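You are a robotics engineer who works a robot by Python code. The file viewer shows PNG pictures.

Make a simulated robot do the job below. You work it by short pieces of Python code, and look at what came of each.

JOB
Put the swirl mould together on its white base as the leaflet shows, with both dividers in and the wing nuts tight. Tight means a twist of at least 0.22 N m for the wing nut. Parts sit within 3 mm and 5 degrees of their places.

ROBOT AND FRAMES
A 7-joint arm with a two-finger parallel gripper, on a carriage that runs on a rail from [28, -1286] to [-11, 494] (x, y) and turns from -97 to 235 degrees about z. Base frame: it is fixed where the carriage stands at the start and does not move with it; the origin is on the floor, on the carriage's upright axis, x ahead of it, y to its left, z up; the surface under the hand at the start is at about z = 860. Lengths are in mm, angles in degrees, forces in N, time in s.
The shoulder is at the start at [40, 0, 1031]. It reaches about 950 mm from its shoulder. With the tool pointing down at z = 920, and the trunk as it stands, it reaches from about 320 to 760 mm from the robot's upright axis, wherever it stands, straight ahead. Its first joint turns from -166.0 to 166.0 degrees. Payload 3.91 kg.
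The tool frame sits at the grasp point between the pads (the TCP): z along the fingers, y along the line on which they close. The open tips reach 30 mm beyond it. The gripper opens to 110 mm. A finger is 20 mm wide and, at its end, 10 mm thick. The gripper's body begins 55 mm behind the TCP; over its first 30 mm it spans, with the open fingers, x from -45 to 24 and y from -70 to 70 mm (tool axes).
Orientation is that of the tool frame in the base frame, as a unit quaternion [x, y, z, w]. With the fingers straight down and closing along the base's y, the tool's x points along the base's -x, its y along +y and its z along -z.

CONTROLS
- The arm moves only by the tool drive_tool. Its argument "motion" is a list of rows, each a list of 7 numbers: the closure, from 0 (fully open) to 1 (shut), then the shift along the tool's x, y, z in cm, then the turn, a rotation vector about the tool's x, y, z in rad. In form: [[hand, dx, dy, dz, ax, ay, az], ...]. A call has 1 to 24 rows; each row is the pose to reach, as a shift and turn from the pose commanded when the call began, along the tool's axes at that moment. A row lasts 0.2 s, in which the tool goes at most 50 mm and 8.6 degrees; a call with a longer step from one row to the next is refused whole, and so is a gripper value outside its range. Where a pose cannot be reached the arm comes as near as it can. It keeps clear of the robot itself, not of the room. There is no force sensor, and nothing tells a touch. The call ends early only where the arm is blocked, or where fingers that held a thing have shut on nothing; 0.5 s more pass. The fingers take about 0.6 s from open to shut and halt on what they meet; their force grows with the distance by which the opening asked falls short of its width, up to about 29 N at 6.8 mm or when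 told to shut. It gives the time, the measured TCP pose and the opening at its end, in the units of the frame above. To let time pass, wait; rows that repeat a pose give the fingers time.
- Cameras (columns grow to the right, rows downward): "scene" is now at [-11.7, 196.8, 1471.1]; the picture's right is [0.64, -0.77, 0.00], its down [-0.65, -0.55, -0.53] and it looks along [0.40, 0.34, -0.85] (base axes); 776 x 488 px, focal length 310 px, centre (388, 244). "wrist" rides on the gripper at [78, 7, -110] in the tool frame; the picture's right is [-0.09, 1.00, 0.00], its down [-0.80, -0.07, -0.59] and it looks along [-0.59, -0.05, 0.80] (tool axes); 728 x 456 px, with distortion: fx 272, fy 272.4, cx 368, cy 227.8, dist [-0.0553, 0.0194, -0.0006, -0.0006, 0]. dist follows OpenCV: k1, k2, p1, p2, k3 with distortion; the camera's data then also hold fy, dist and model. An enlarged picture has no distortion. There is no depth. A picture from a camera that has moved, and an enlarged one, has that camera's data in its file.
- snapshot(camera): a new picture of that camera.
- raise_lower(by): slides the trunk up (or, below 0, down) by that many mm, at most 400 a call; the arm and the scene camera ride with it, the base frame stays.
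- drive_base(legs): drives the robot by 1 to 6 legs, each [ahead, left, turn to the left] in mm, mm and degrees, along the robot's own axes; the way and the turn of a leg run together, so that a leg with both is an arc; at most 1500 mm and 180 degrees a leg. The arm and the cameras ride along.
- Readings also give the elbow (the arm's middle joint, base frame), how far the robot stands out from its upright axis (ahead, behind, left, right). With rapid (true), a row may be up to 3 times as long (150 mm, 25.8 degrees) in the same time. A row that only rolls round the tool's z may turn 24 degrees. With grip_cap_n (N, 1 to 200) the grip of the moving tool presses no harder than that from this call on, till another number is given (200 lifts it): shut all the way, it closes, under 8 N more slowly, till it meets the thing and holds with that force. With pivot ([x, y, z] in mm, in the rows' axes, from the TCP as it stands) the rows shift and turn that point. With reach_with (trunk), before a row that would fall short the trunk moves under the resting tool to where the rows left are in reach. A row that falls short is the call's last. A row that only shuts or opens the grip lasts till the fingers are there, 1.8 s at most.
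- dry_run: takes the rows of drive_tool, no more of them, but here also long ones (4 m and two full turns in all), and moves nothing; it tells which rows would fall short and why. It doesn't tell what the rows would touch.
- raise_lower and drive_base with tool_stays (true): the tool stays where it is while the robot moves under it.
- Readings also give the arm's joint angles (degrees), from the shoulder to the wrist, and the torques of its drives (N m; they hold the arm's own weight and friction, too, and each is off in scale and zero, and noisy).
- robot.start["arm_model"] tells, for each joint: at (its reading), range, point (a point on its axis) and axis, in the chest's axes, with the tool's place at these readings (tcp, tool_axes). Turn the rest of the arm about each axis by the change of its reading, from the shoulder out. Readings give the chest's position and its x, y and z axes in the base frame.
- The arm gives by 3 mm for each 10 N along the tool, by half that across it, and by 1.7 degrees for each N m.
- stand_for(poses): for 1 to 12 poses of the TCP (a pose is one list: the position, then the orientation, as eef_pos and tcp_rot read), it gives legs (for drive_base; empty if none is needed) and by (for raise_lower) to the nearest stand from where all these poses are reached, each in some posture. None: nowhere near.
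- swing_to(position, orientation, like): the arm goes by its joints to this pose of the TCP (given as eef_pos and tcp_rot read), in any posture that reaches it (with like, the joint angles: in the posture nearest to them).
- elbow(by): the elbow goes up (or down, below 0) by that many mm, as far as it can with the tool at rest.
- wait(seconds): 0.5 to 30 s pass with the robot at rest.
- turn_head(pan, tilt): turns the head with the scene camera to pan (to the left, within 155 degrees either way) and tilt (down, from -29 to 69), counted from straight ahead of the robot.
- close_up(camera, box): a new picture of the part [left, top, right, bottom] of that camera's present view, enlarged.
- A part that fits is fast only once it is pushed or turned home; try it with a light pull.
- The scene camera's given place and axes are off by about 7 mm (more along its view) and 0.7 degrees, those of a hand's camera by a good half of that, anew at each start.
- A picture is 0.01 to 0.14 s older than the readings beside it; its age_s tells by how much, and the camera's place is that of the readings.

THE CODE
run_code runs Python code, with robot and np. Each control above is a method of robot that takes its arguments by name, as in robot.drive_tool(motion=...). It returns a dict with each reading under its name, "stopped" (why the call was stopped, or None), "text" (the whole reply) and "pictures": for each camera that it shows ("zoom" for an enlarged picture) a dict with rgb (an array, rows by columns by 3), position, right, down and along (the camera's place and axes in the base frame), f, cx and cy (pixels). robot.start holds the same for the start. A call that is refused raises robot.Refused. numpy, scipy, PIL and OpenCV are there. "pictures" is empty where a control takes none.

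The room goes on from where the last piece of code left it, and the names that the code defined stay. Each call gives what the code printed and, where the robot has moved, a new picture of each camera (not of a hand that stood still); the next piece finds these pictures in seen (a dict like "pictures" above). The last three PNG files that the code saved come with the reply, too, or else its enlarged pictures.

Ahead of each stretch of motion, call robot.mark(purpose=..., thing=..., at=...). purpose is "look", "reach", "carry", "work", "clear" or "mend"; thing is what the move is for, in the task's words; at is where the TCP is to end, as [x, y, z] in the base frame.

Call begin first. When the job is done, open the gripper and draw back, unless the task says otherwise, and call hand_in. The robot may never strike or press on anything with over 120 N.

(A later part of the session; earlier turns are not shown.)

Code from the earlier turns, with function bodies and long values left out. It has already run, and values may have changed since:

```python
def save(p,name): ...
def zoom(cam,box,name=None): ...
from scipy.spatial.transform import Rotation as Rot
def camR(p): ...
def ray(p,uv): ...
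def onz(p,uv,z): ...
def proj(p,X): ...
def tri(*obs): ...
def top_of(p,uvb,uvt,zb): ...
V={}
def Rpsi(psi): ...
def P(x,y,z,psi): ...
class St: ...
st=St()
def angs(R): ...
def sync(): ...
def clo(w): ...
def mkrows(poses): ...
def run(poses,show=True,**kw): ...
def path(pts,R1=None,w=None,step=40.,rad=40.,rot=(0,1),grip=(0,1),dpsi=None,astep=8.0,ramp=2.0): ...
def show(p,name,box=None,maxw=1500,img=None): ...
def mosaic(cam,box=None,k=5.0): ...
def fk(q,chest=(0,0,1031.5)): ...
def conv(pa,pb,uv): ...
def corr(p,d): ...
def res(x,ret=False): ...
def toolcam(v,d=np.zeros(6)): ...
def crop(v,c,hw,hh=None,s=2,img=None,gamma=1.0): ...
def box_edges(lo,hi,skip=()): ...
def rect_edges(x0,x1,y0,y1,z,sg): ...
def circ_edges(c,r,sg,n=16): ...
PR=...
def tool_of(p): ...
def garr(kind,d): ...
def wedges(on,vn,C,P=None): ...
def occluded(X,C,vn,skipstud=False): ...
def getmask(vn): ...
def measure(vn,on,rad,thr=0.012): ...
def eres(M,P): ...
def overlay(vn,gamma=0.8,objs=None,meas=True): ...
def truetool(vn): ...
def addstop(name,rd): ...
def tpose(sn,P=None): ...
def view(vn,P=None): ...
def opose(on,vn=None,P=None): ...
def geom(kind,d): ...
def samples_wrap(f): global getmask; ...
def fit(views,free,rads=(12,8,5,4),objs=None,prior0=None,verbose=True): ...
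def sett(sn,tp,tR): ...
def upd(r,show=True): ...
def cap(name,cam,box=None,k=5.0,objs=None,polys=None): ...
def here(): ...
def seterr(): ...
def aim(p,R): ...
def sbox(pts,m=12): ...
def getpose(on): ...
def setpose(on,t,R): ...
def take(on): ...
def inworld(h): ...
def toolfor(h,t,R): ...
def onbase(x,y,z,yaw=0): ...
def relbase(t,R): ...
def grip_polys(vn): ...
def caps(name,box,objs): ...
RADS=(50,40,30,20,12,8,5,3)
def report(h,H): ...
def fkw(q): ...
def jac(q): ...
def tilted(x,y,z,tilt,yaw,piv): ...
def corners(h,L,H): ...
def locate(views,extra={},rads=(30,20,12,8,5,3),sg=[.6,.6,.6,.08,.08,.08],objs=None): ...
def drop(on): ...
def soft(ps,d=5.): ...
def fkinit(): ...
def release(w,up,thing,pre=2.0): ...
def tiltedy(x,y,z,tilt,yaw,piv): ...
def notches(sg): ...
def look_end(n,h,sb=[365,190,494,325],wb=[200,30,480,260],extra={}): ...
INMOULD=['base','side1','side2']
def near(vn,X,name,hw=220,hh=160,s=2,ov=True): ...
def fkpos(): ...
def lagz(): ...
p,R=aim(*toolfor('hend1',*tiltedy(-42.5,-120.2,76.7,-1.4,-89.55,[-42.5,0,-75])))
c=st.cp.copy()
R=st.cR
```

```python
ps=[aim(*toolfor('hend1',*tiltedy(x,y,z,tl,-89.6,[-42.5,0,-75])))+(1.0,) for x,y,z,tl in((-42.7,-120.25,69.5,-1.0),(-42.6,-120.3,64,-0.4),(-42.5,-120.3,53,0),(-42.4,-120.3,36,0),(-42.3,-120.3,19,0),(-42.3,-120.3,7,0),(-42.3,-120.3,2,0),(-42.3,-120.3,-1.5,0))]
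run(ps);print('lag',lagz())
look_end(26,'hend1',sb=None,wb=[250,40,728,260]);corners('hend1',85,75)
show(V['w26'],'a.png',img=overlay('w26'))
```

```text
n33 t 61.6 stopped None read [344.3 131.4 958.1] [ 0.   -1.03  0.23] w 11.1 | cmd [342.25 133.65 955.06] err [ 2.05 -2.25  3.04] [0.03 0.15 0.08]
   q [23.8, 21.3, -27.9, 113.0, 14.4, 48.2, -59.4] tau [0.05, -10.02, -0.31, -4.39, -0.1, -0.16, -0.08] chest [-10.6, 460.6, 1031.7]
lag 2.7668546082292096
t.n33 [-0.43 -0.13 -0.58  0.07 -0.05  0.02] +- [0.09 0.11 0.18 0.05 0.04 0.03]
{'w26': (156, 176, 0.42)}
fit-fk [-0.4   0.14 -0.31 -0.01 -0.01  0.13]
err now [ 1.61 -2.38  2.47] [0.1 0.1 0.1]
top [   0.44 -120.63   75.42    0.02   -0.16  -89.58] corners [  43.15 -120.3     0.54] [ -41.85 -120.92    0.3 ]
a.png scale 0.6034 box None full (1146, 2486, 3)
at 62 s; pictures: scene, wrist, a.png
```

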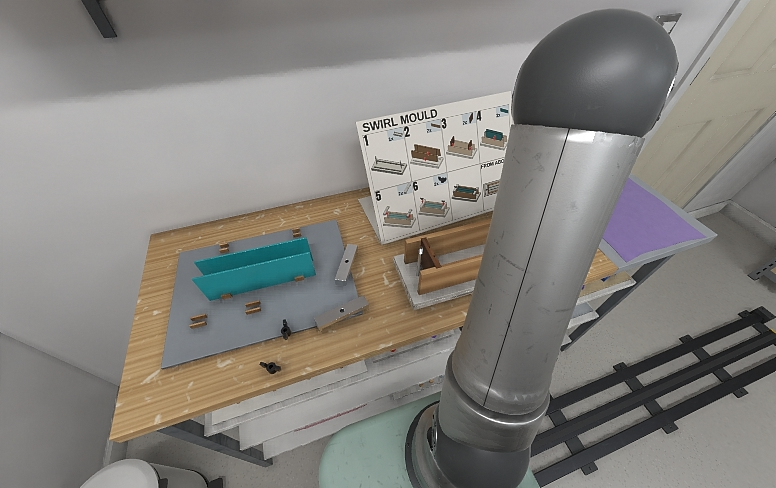

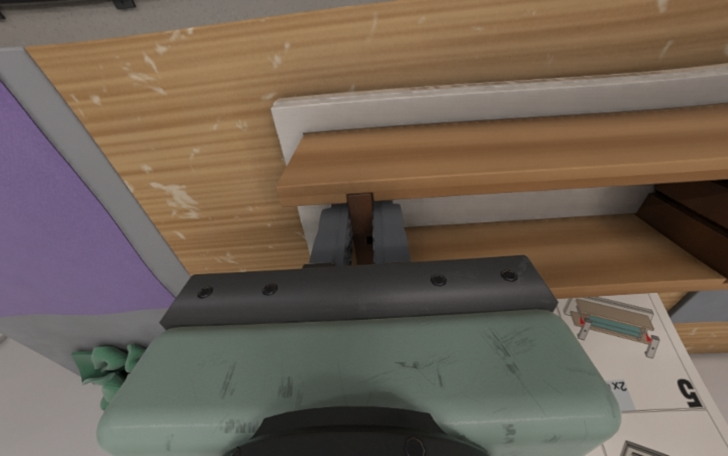

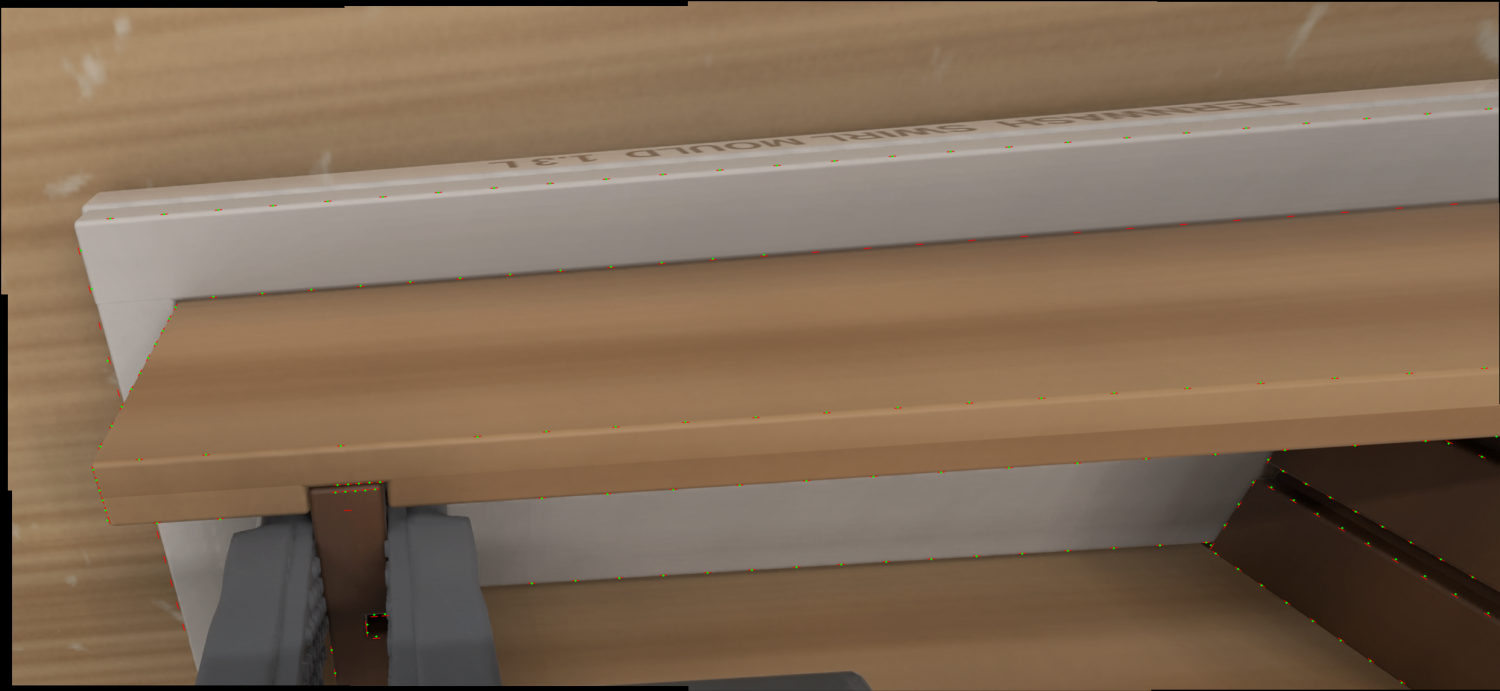

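```python
drop('end1');INMOULD.append('end1')
release(24,75,'second end plate',2.5)
cap('w27','wrist',[240,20,728,275],objs=list(INMOULD))
caps('s27',[380,205,509,320],list(INMOULD))
MF={'side1':[.4,.4,.1,.1,.5,.1],'side2':[.4,.4,.1,.1,.5,.1],'end2':[.4,.4,.1,.4,.1,.3],'end1':[.4,.4,.1,.4,.1,.3]}
locate(['w27','s27'],MF,rads=RADS)
def slots():
    out={}
    for o in('end1','end2'):
        t,R=getpose(o);d=PR['D.end']
        for s in(-1,1):
            x=relbase(t+R.apply([-d[2]/2+d[5],s*d[3],0]),R);print(o,'slot floor',x);out[(int(np.sign(x[0])),int(np.sign(x[1])))]=x[:3]
    return out
SL=slots()
show(V['w27'],'a.png',img=overlay('w27'),maxw=1700)
RK=['div1','div2','bar1','bar2','nutA','nutB']
old={o:PR[o].copy() for o in RK}
caps('s27b',[170,220,385,390],RK)
fr={o:[3,3,.05,0,.5,1] for o in('div1','div2')};fr.update({o:[2,2,.1,.5,.5,2] for o in('bar1','bar2')});fr['nutA']=[2,2,.1,0,0,0];fr['v.s27b']=[.1,.1,.1,.01,.01,.01]
fit(['s27b'],fr,rads=(25,20,15,10,6,3),prior0={'v.s27b':PR['v.s27']})
for o in RK: print(o,PR[o]-old[o])
show(V['s27b'],'b.png',img=overlay('s27b'))
```

```text
n34 t 62.9 stopped None read [ 344.   133.2 1030.2] [ 0.   -1.03  0.23] w 24.3 | cmd [ 342.25  133.65 1030.06] err [ 1.75 -0.45  0.14] [0.03 0.15 0.08]
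   q [21.7, 15.0, -29.4, 107.9, 9.5, 58.6, -55.0] tau [-0.37, -11.8, -0.29, -6.84, -0.03, 0.14, -0.1] chest [-10.2, 460.3, 1031.5]
t.n34 [ 0.52 -0.44  1.29  0.06  0.05 -0.02] +- [0.15 0.15 0.19 0.05 0.05 0.03]
v.s27 [-0.37  0.14  0.27  0.   -0.02 -0.01] +- [0.38 0.38 0.46 0.03 0.03 0.04]
side1 [411.44 252.21 960.7    0.    -0.46  -0.2 ] +- [0.12 0.14 0.09 0.07 0.21 0.06]
side2 [323.58 252.03 961.02  -0.06   0.28 179.8 ] +- [0.09 0.13 0.09 0.07 0.14 0.03]
end2 [368.21 371.78 960.85   0.5   -0.2   90.14] +- [0.1  0.15 0.09 0.15 0.08 0.17]
end1 [367.17 132.22 960.98  -0.9   -0.16 -89.71] +- [0.15 0.13 0.1  0.12 0.1  0.13]
{'w27': (439, 453, 0.56), 's27': (163, 166, 0.32)}
fit-fk [-0.41 -0.25 -0.71  0.06  0.03 -0.  ]
err now [ 2.27 -0.89  1.43] [0.09 0.2  0.06]
end1 slot floor [ -13.12 -118.81   75.36   -0.9    -0.16  -89.53]
end1 slot floor [  13.71 -118.59   75.44   -0.9    -0.16  -89.53]
end2 slot floor [ 14.05 118.64  75.33   0.5   -0.2   90.32]
end2 slot floor [-12.78 118.49  75.23   0.5   -0.2   90.32]
a.png scale 0.6685 box None full (1327, 2543, 3)
div1 [455.25 737.47 952.16   0.    -0.78  -0.73] +- [0.23 0.24 0.05 0.28 0.13]
div2 [500.2  737.02 952.13   0.    -2.13  -0.73] +- [0.24 0.25 0.05 0.49 0.14]
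bar1 [333.22 581.13 883.37   4.06   0.48  12.35] +- [0.18 0.2  0.1  0.45 0.46 0.31]
bar2 [458.43 542.57 883.19   2.05   3.41  62.33] +- [0.27 0.19 0.1  0.44 0.37 0.24]
nutA [326.24 700.32 881.5    0.     0.     0.  ] +- [0.23 0.19 0.1 ]
v.s27b [-0.32  0.16  0.3   0.   -0.01 -0.01] +- [0.09 0.09 0.1  0.01 0.01 0.01]
{'s27b': (333, 334, 0.19)}
div1 [0.76 0.5  0.   0.   1.42 0.46]
div2 [0.66 0.85 0.   0.   0.06 0.47]
bar1 [-0.61 -0.28  0.   -0.05 -0.13  0.71]
bar2 [-0.21  0.13 -0.    0.01  0.    0.35]
nutA [-1.57 -0.49 -0.    0.    0.    0.  ]
nutB [0. 0. 0. 0. 0. 0.]
b.png scale 1 box None full (1020, 1290, 3)
at 63 s; pictures: scene, wrist, a.png, b.png
```

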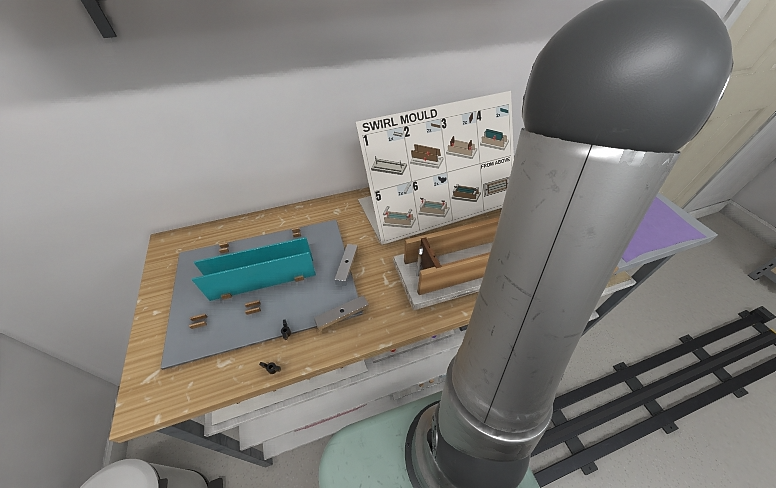

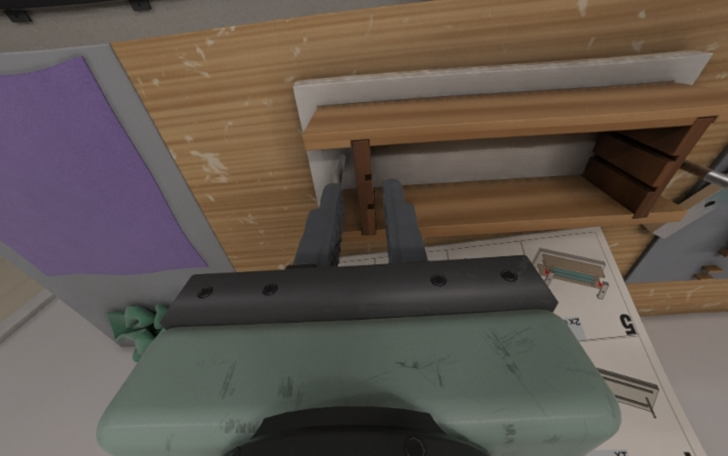

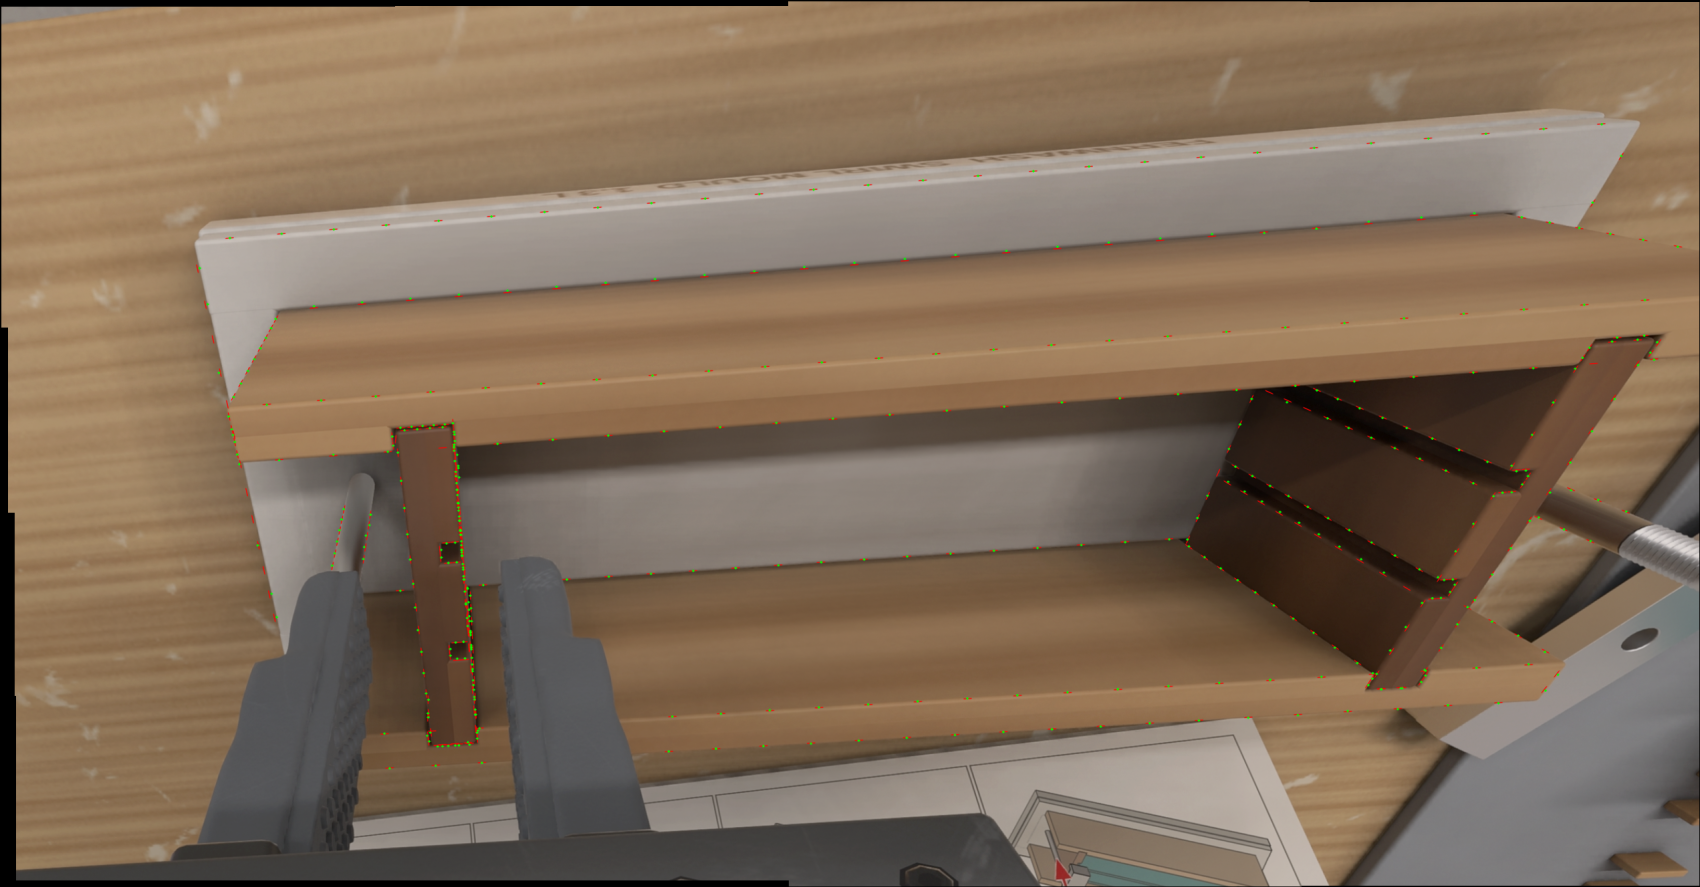

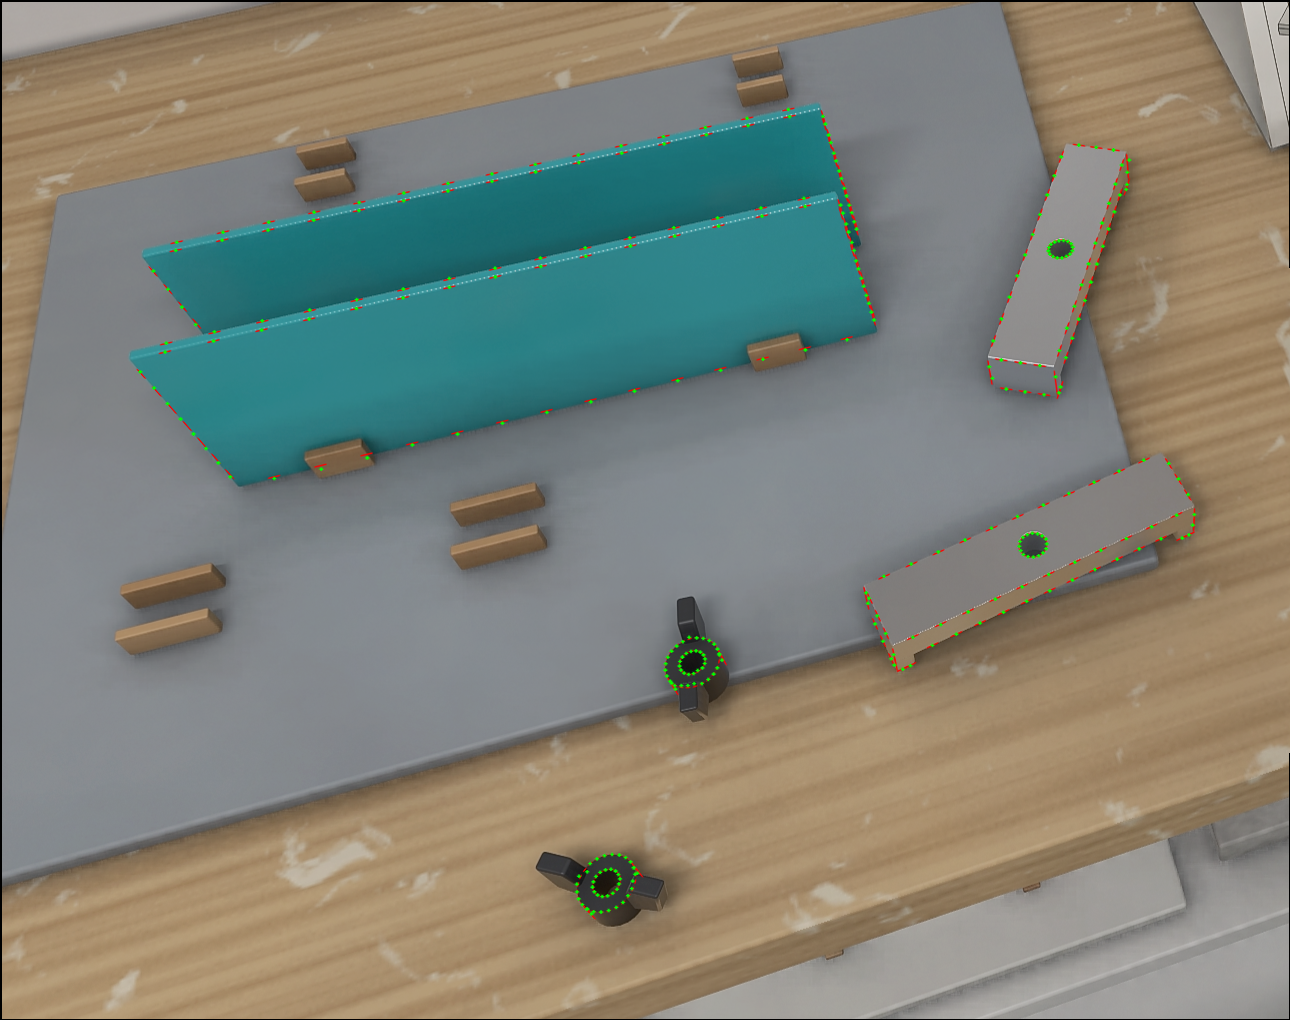

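```python
t,Re=getpose('div1');g=t+Re.apply([0,-45,-60]);g[2]=950
st.ep=np.array([0.5,-2.0,1.0]);st.eR=Rot.from_rotvec([0.2,0.35,0.0],degrees=True)
p,R=aim(g+[0,0,45],Rpsi(89.27));print(g)
robot.mark(purpose='reach',thing='first divider',at=[float(x) for x in g])
run(path([(352,180,1042),(p[0],p[1],1035),p],R,w=24,rad=35,rot=(0.0,0.9),step=46,ramp=1.5))
cap('w28','wrist',[200,0,600,275],objs=['div1','div2','nutA','nutB','bar1'])
locate(['w28'],{'div1':[.5,.5,.05,0,1,.1]},rads=RADS)
t,Re=getpose('div1');g=t+Re.apply([0,-45,-70]);g[2]=950;print(g)
show(V['w28'],'a.png',img=overlay('w28'))
```

```text
[455.49 692.47 950.  ]
n35 t 66.4 stopped None read [454.3 691.9 996. ] [-0.08 -0.08 89.43] w 24.3 | cmd [454.99 694.47 994.  ] err [-0.69 -2.57  2.  ] [0.12 0.27 0.16]
   q [-23.1, 20.3, 6.4, 104.5, -3.0, 55.4, -58.1] tau [0.11, -15.33, 1.38, -6.33, 0.05, -0.05, -0.11] chest [-10.3, 460.3, 1031.7]
t.n35 [ 0.15  1.09 -0.75 -0.09  0.05 -0.  ] +- [0.13 0.12 0.2  0.05 0.06 0.03]
div1 [455.22 737.26 952.16   0.    -1.72  -0.75] +- [0.12 0.13 0.05 0.17 0.07]
{'w28': (190, 219, 0.59)}
fit-fk [ 0.05  0.16 -0.11  0.05 -0.01  0.16]
err now [-0.54 -1.49  1.25] [0.03 0.32 0.16]
[456.73 692.26 950.  ]
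a.png scale 0.7143 box None full (1429, 2100, 3)
at 66 s; pictures: scene, wrist, a.png
```

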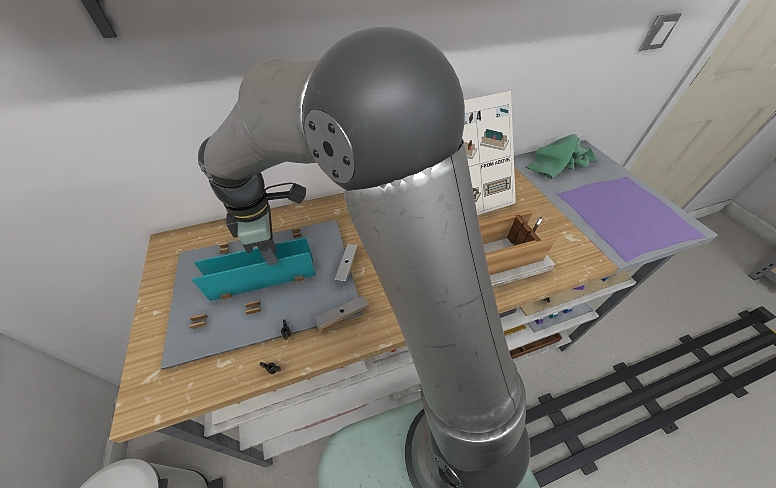

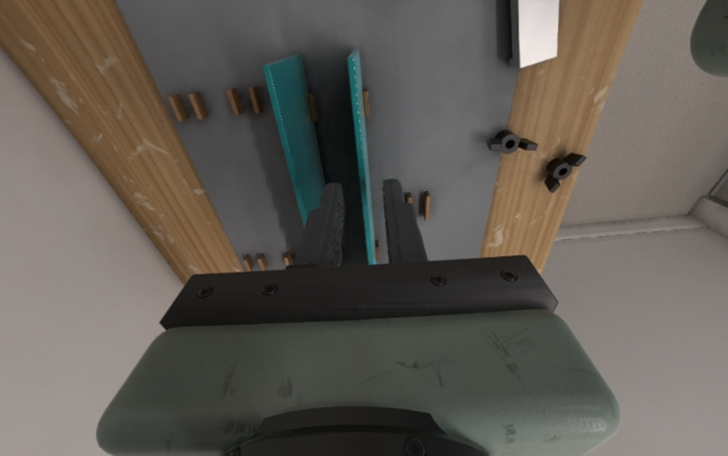

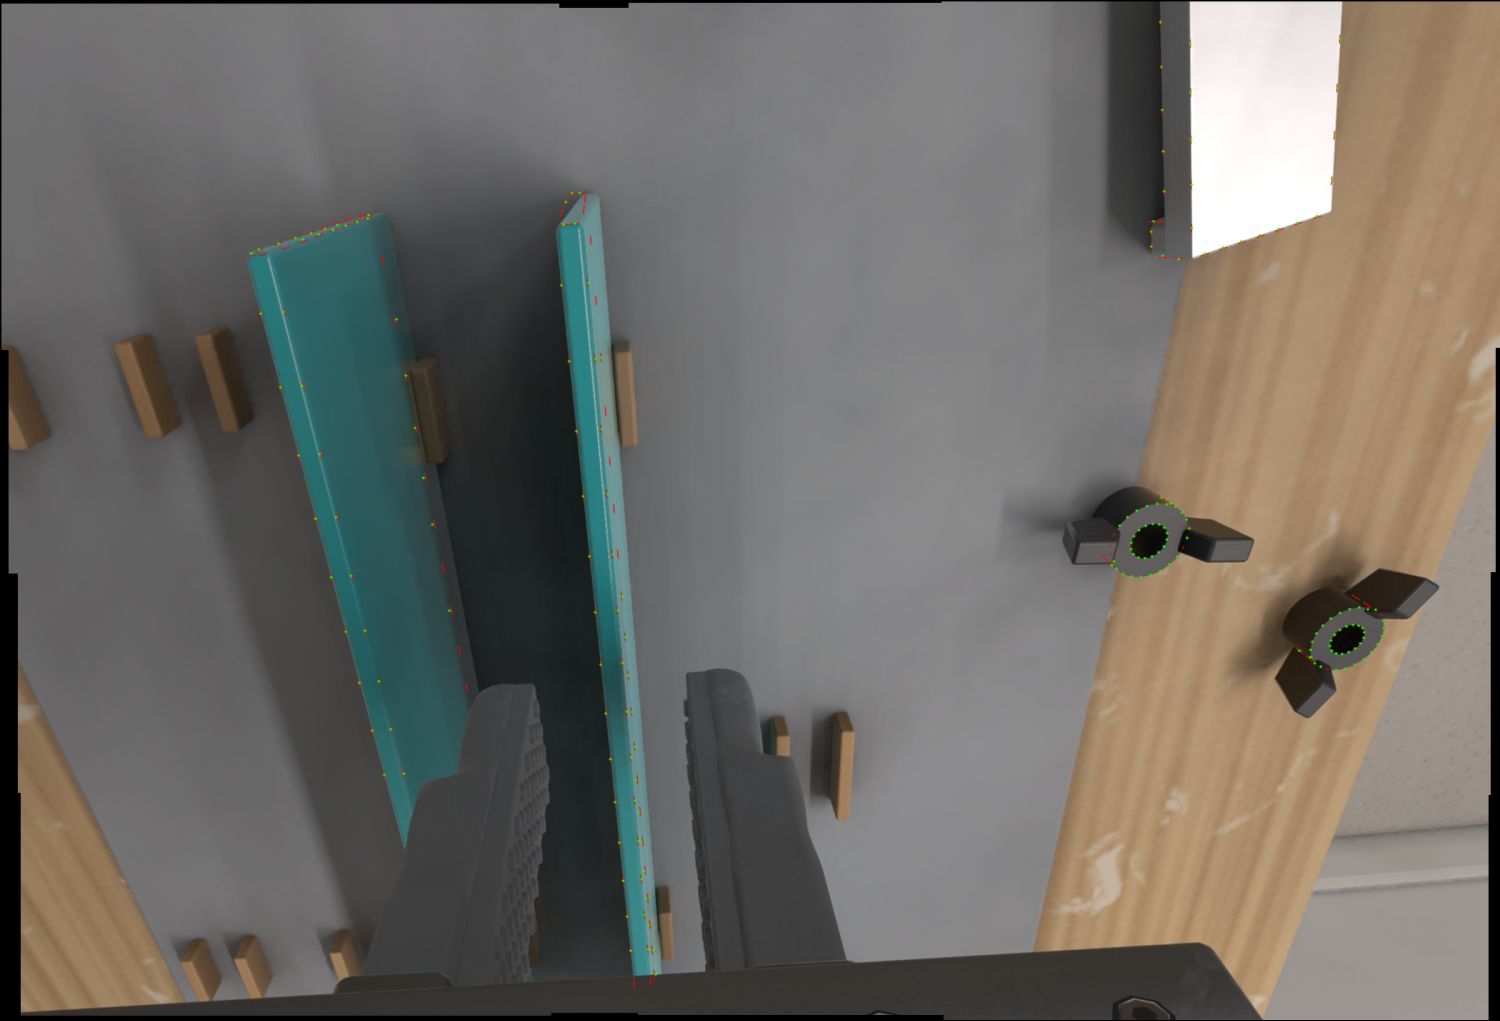

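```python
PR['div1'][4]=0;PR['div2'][4]=0
locate(['w28'],{'div1':[.5,.5,.05,0,1,.1],'div2':[.5,.5,.05,0,1,.1]},rads=(20,12,8,5,3))
t,Re=getpose('div1');g=t+Re.apply([0,-45,-70]);g[2]=950;print(g)
show(V['w28'],'a.png',img=overlay('w28'),maxw=1100)
assert abs(PR['div1'][4])<0.6
p,R=aim(g+[0.2,0,0],Rpsi(89.25))
run(path([p],R,step=25,rot=(0,0.6),w=16)+[(p,R,1.0)])
cap('w29','wrist',[200,0,700,275],objs=['div1','div2','nutA','nutB','bar1'])
caps('s29',[170,220,345,385],['div1','div2','nutA','nutB'])
locate(['w29','s29'],{'div1':[1,1,.5,.3,1,.3],'D.div':[.4,.3,.1]},rads=RADS)
take('div1')
show(V['w29'],'b.png',img=overlay('w29'))
```

```text
t.n35 [ 0.1   1.06 -0.8  -0.08  0.04 -0.02] +- [0.18 0.18 0.33 0.06 0.07 0.04]
div1 [455.23 737.57 952.16   0.     0.05  -0.74] +- [0.18 0.18 0.05 0.1  0.06]
div2 [500.13 736.81 952.13   0.     0.02  -0.73] +- [0.25 0.16 0.05 0.12 0.08]
{'w28': (206, 221, 0.41)}
fit-fk [-0.    0.13 -0.16  0.06 -0.01  0.14]
err now [-0.59 -1.52  1.2 ] [0.04 0.31 0.15]
[454.58 692.58 950.  ]
a.png scale 0.5238 box None full (1429, 2100, 3)
n36 t 68.1 stopped None read [456.  694.1 949.6] [-0.32  0.16 89.35] w 3.7 | cmd [455.37 694.09 948.8 ] err [0.63 0.01 0.8 ] [-0.28  0.47  0.25]
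   q [-23.1, 24.3, 6.4, 106.8, -3.7, 49.5, -57.6] tau [0.09, -15.42, 0.94, -7.29, -0.04, -0.3, -0.15] chest [-10.5, 460.3, 1031.7]
t.n36 [-0.47 -0.2  -0.06  0.    0.05  0.03] +- [0.09 0.1  0.15 0.05 0.06 0.03]
v.s29 [-0.37  0.19  0.51 -0.01 -0.01 -0.02] +- [0.37 0.39 0.37 0.03 0.03 0.03]
div1 [456.05 737.77 952.39   0.08   0.4   -0.67] +- [0.16 0.1  0.3  0.1  0.09 0.08]
D.div [236.48  84.71   4.07] +- [0.19 0.23 0.07]
{'w29': (190, 207, 0.48), 's29': (182, 182, 0.32)}
fit-fk [-0.08  0.72  0.28  0.02 -0.1   0.06]
err now [ 0.15 -0.19  0.75] [-0.28  0.53  0.27]
hdiv1 [ 43.86  -0.03   3.09   0.19  -0.4  -90.05]
b.png scale 0.5736 box None full (1434, 2615, 3)
at 68 s; pictures: scene, wrist, a.png, b.png
```

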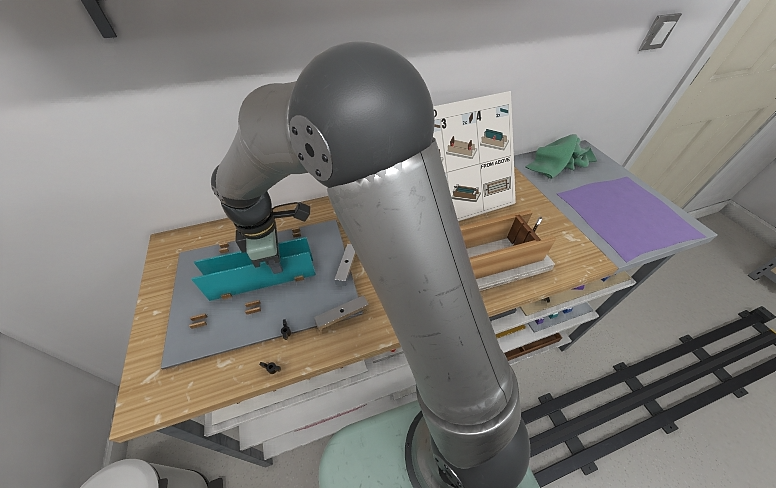

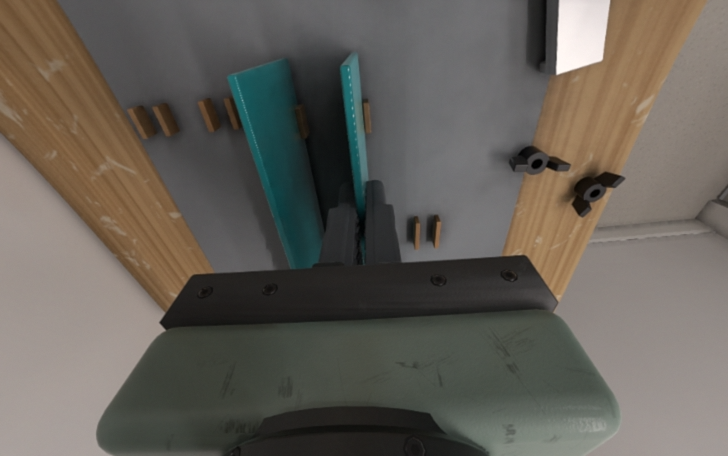

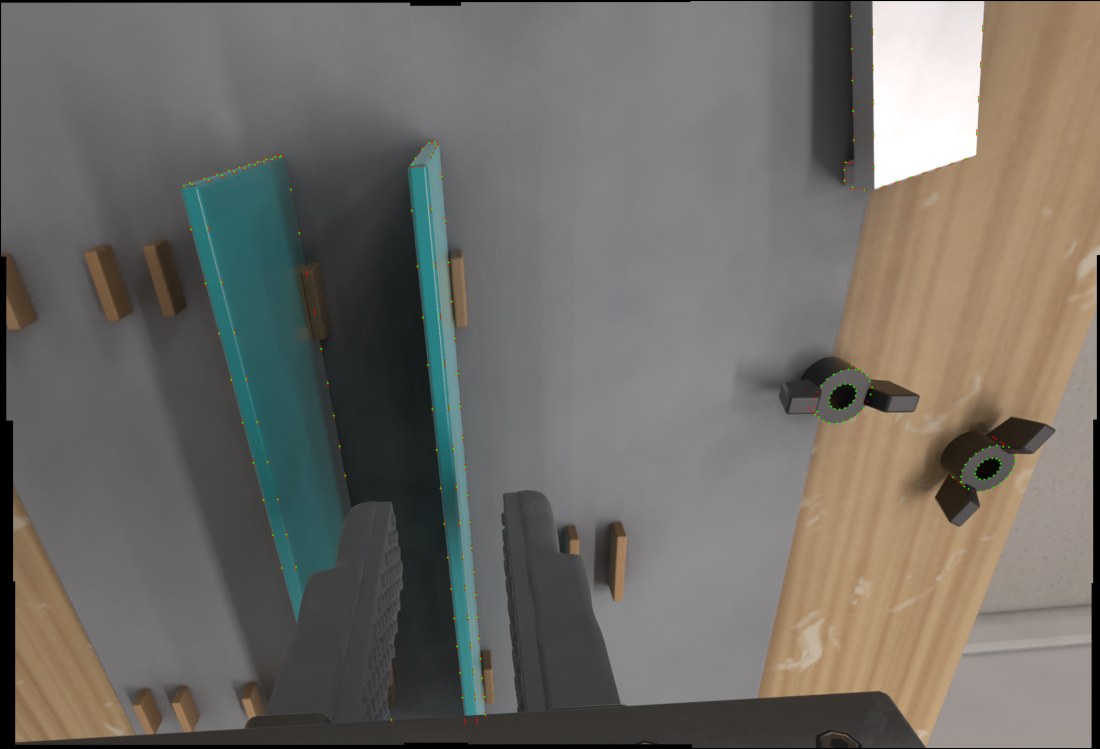

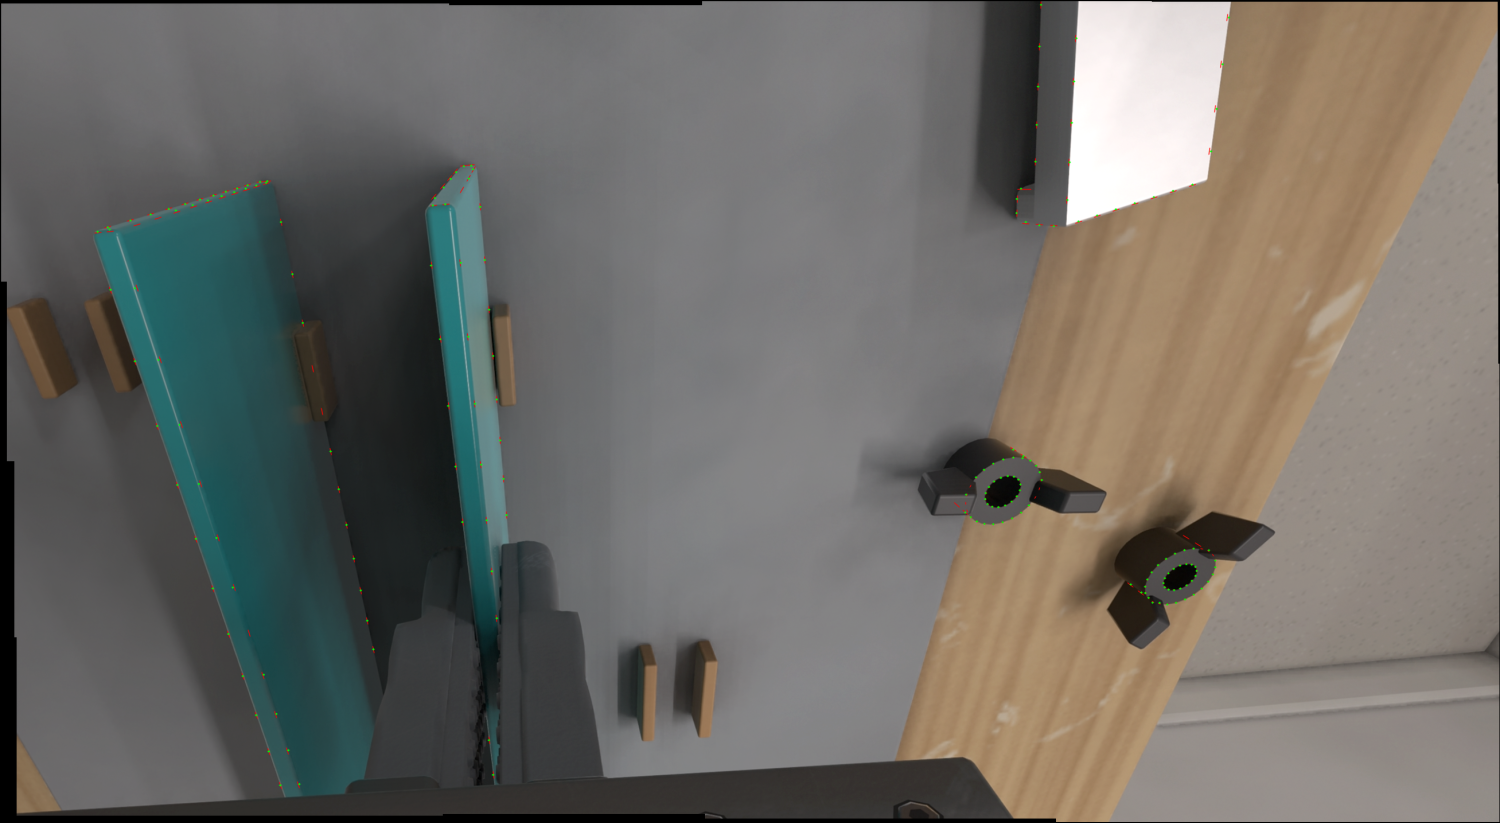

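```python
PR['D.div'][:]=[236.7,85,4.05];DL=236.7
PR['hdiv1'][[1,3,5]]=[0.08,-0.02,-90.0]
st.ep=np.array([0.8,-1.9,1.0]);st.eR=Rot.from_rotvec([0.15,0.3,0.15],degrees=True)
p,R=aim(*toolfor('hdiv1',*tilted(13.7,-117.4,80.5,1.0,-0.08,[0,-DL/2,-85])))
c=st.cp
ps=soft(path([(c[0],c[1],1088),(p[0],p[1],1095),p],R,rad=25,rot=(0.2,0.8),step=47,ramp=1.5))
robot.mark(purpose='carry',thing='first divider',at=[381,208,968])
run(ps)
ob=INMOULD+['hdiv1']
cap('w30','wrist',[210,0,540,275],objs=ob)
caps('s30',[380,190,509,320],ob)
locate(['w30','s30'],dict(MF,hdiv1=[.3,.1,.3,.1,.4,.05]),rads=RADS);corners('hdiv1',DL,85);SL=slots()
show(V['w30'],'a.png',img=overlay('w30'));show(V['s30'],'b.png',img=overlay('s30'))
```

```text
n37 t 71.9 stopped None read [ 380.8  208.2 1047.3] [ 0.32 -0.   89.51] w 3.7 | cmd [ 380.01  209.56 1048.56] err [ 0.79 -1.36 -1.26] [-0.13  0.28 -0.08]
   q [18.3, 10.4, -20.1, 109.9, 4.3, 60.7, -129.3] tau [0.06, -12.14, 0.24, -7.3, -0.05, 0.13, -0.14] chest [-10.3, 460.4, 1031.7]
t.n37 [ 0.05 -0.4   0.03 -0.04  0.12 -0.01] +- [0.18 0.18 0.21 0.06 0.06 0.04]
v.s30 [-0.3   0.12  0.32  0.   -0.01  0.  ] +- [0.38 0.38 0.47 0.03 0.03 0.04]
side1 [411.26 252.16 960.7    0.    -0.33  -0.18] +- [0.13 0.17 0.1  0.08 0.44 0.06]
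side2 [323.61 252.02 961.02  -0.04   0.4  179.83] +- [0.12 0.16 0.1  0.08 0.25 0.05]
end2 [368.21 371.68 960.86   0.45  -0.2   90.15] +- [0.26 0.21 0.1  0.32 0.1  0.25]
end1 [367.11 132.15 960.98  -0.51  -0.16 -89.94] +- [0.13 0.16 0.1  0.09 0.1  0.09]
hdiv1 [ 43.98   0.1    2.98  -0.05  -0.5  -90.03] +- [0.08 0.07 0.25 0.06 0.12 0.04]
{'w30': (240, 253, 0.56), 's30': (183, 194, 0.4)}
fit-fk [ 0.04 -0.31 -0.53 -0.08 -0.07  0.06]
err now [ 0.85 -1.75 -1.24] [-0.17  0.4  -0.09]
top [ 13.92  -0.26 164.97   0.78   0.06  -0.35] corners [ 14.55 119.24  81.59] [  13.1  -117.44   78.36]
end1 slot floor [ -13.17 -118.83   75.37   -0.5    -0.16  -89.76]
end1 slot floor [  13.66 -118.72   75.44   -0.5    -0.16  -89.76]
end2 slot floor [ 14.05 118.54  75.34   0.45  -0.2   90.32]
end2 slot floor [-12.78 118.39  75.24   0.45  -0.2   90.32]
a.png scale 0.8616 box None full (1422, 1741, 3)
b.png scale 1 box None full (780, 775, 3)
at 72 s; pictures: scene, wrist, a.png, b.png
```

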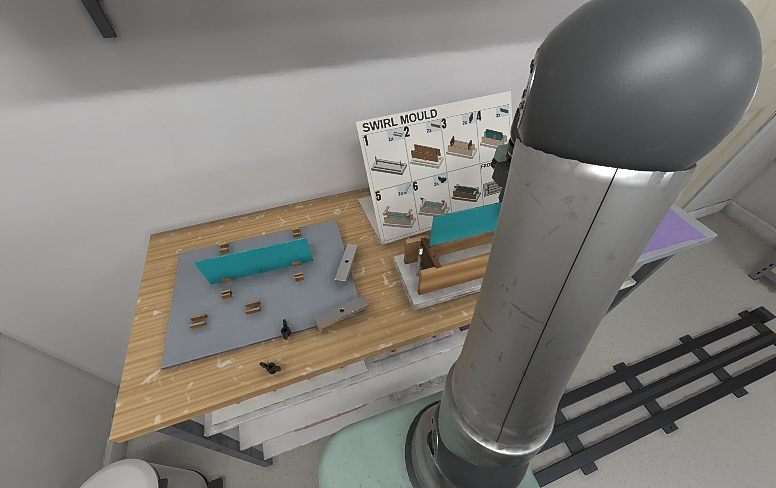

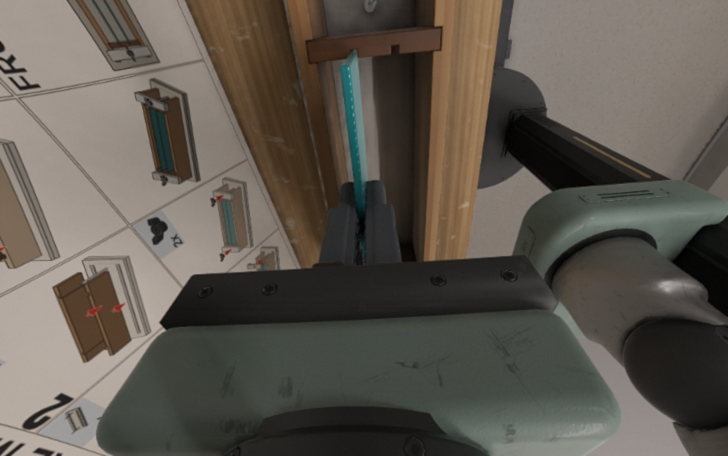

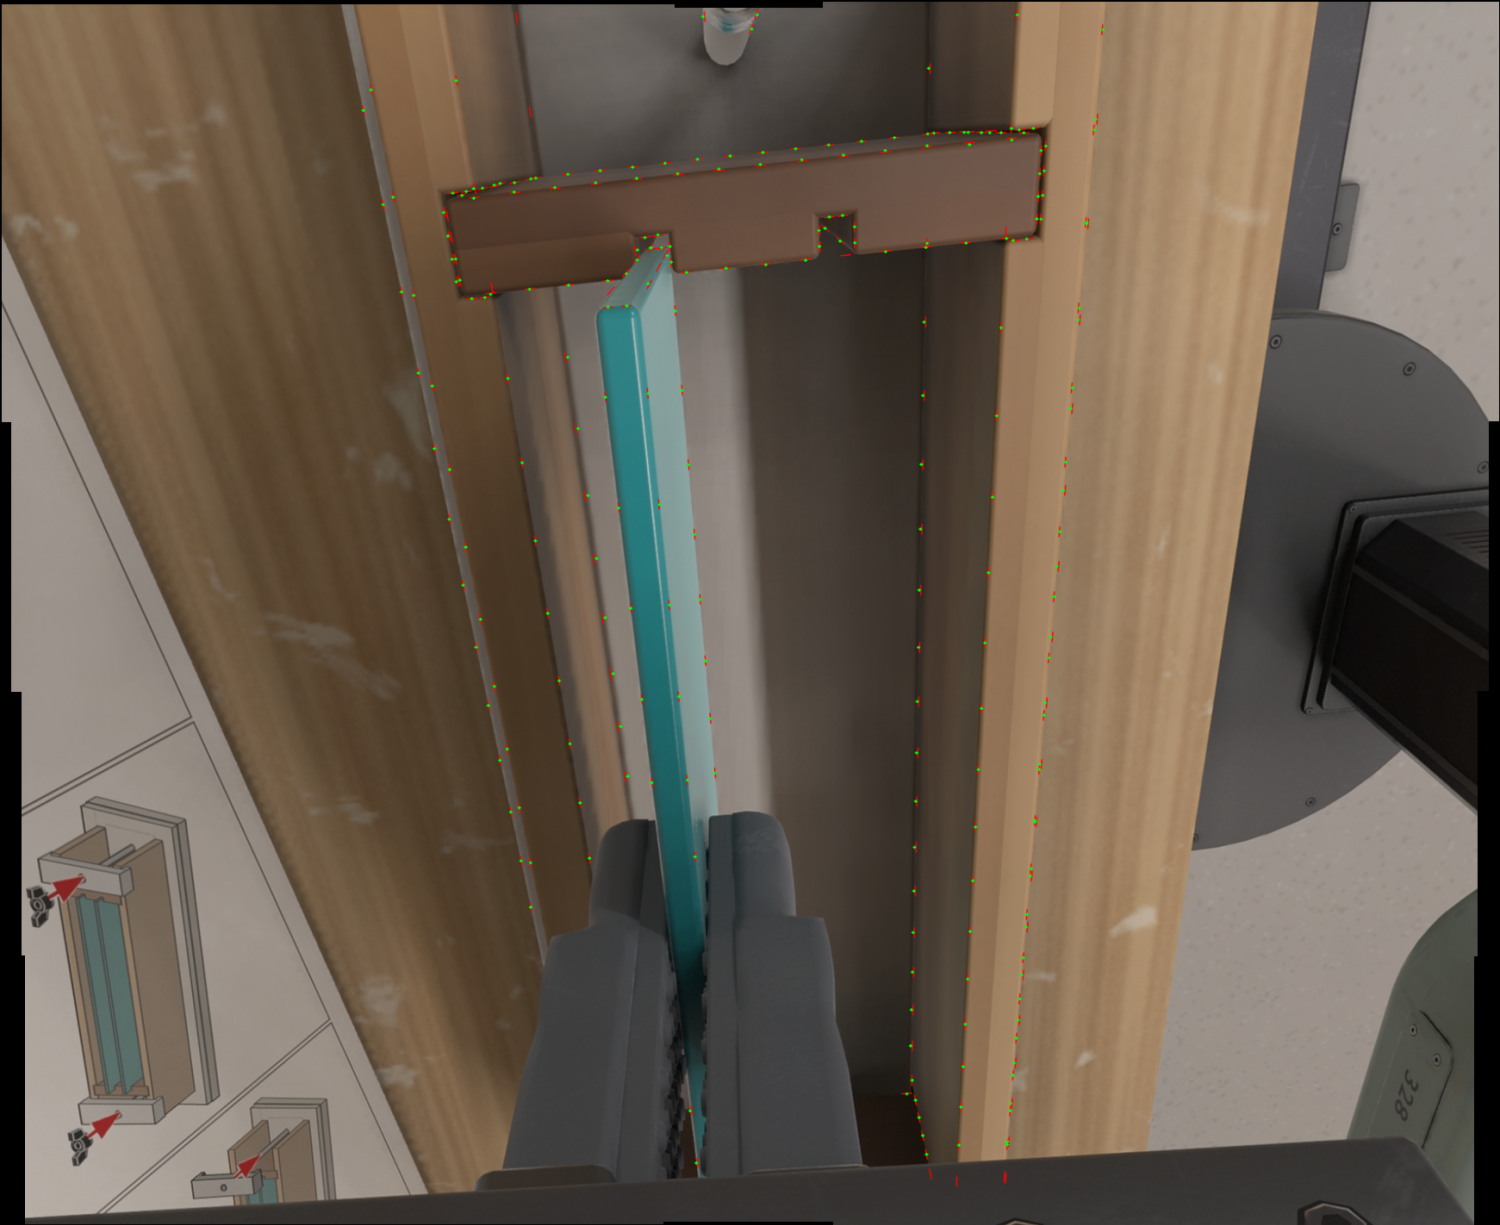

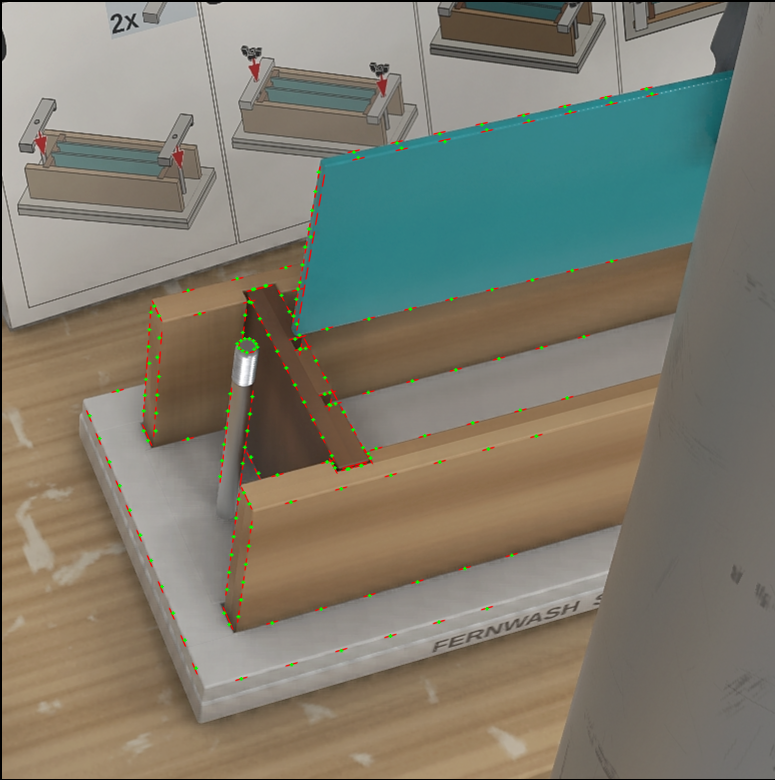

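```python
c=st.cp.copy();R=Rot.from_rotvec([0.15,0,0.3],degrees=True)*st.cR
run([(c+[0.0,-0.3,-1.8],R,1.0),(c+[0.0,-0.5,-3.6],R,1.0)])
def look_div(n,h,extra={}):
    ob=INMOULD+[h]
    cap('w%s'%n,'wrist',[240,0,520,275],objs=ob);caps('s%s'%n,[380,190,509,320],ob)
    locate(['w%s'%n,'s%s'%n],dict(extra,**{h:[.1,.02,.1,.02,.3,.02],'end1':MF['end1'],'end2':MF['end2']}));corners(h,DL,85);slots()
look_div(31,'hdiv1')
near('w31',onbase(13.5,-118,75)[0],'a.png',120,90,4,False);near('s31',onbase(13.5,118,75)[0],'b.png',80,60,6,False)
```

```text
n38 t 72.6 stopped None read [ 381.   207.3 1043.3] [ 0.81  0.   90.  ] w 3.7 | cmd [ 380.01  209.06 1044.96] err [ 0.99 -1.76 -1.66] [0.2  0.28 0.1 ]
   q [18.7, 10.7, -20.0, 110.0, 4.9, 60.4, -130.4] tau [-0.2, -11.81, 0.11, -6.7, -0.05, 0.0, -0.04] chest [-10.3, 460.4, 1031.7]
t.n38 [ 0.15  0.05  1.41 -0.07  0.05  0.02] +- [0.11 0.1  0.16 0.05 0.05 0.03]
v.s31 [-0.31  0.11  0.32  0.01 -0.01 -0.  ] +- [0.38 0.37 0.46 0.03 0.03 0.04]
hdiv1 [ 43.99   0.1    2.97  -0.05  -0.5  -90.03] +- [0.06 0.02 0.1  0.02 0.1  0.02]
end1 [367.   132.08 960.98  -0.4   -0.16 -90.  ] +- [0.09 0.07 0.1  0.09 0.1  0.09]
end2 [368.21 371.65 960.86   0.4   -0.21  90.15] +- [0.26 0.19 0.1  0.31 0.1  0.25]
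{'w31': (225, 234, 0.65), 's31': (180, 190, 0.42)}
fit-fk [ 0.07  0.03 -0.38 -0.01  0.08  0.08]
err now [ 1.14 -1.7  -0.26] [0.13 0.33 0.12]
top [ 13.82  -0.73 162.68   1.24   0.     0.16] corners [ 13.48 119.43  80.26] [  14.14 -117.21   75.14]
end1 slot floor [ -13.28 -118.88   75.37   -0.4    -0.16  -89.83]
end1 slot floor [  13.55 -118.8    75.45   -0.4    -0.16  -89.83]
end2 slot floor [ 14.05 118.51  75.34   0.4   -0.2   90.32]
end2 slot floor [-12.78 118.36  75.24   0.4   -0.2   90.32]
at 73 s; pictures: scene, wrist, a.png, b.png
```

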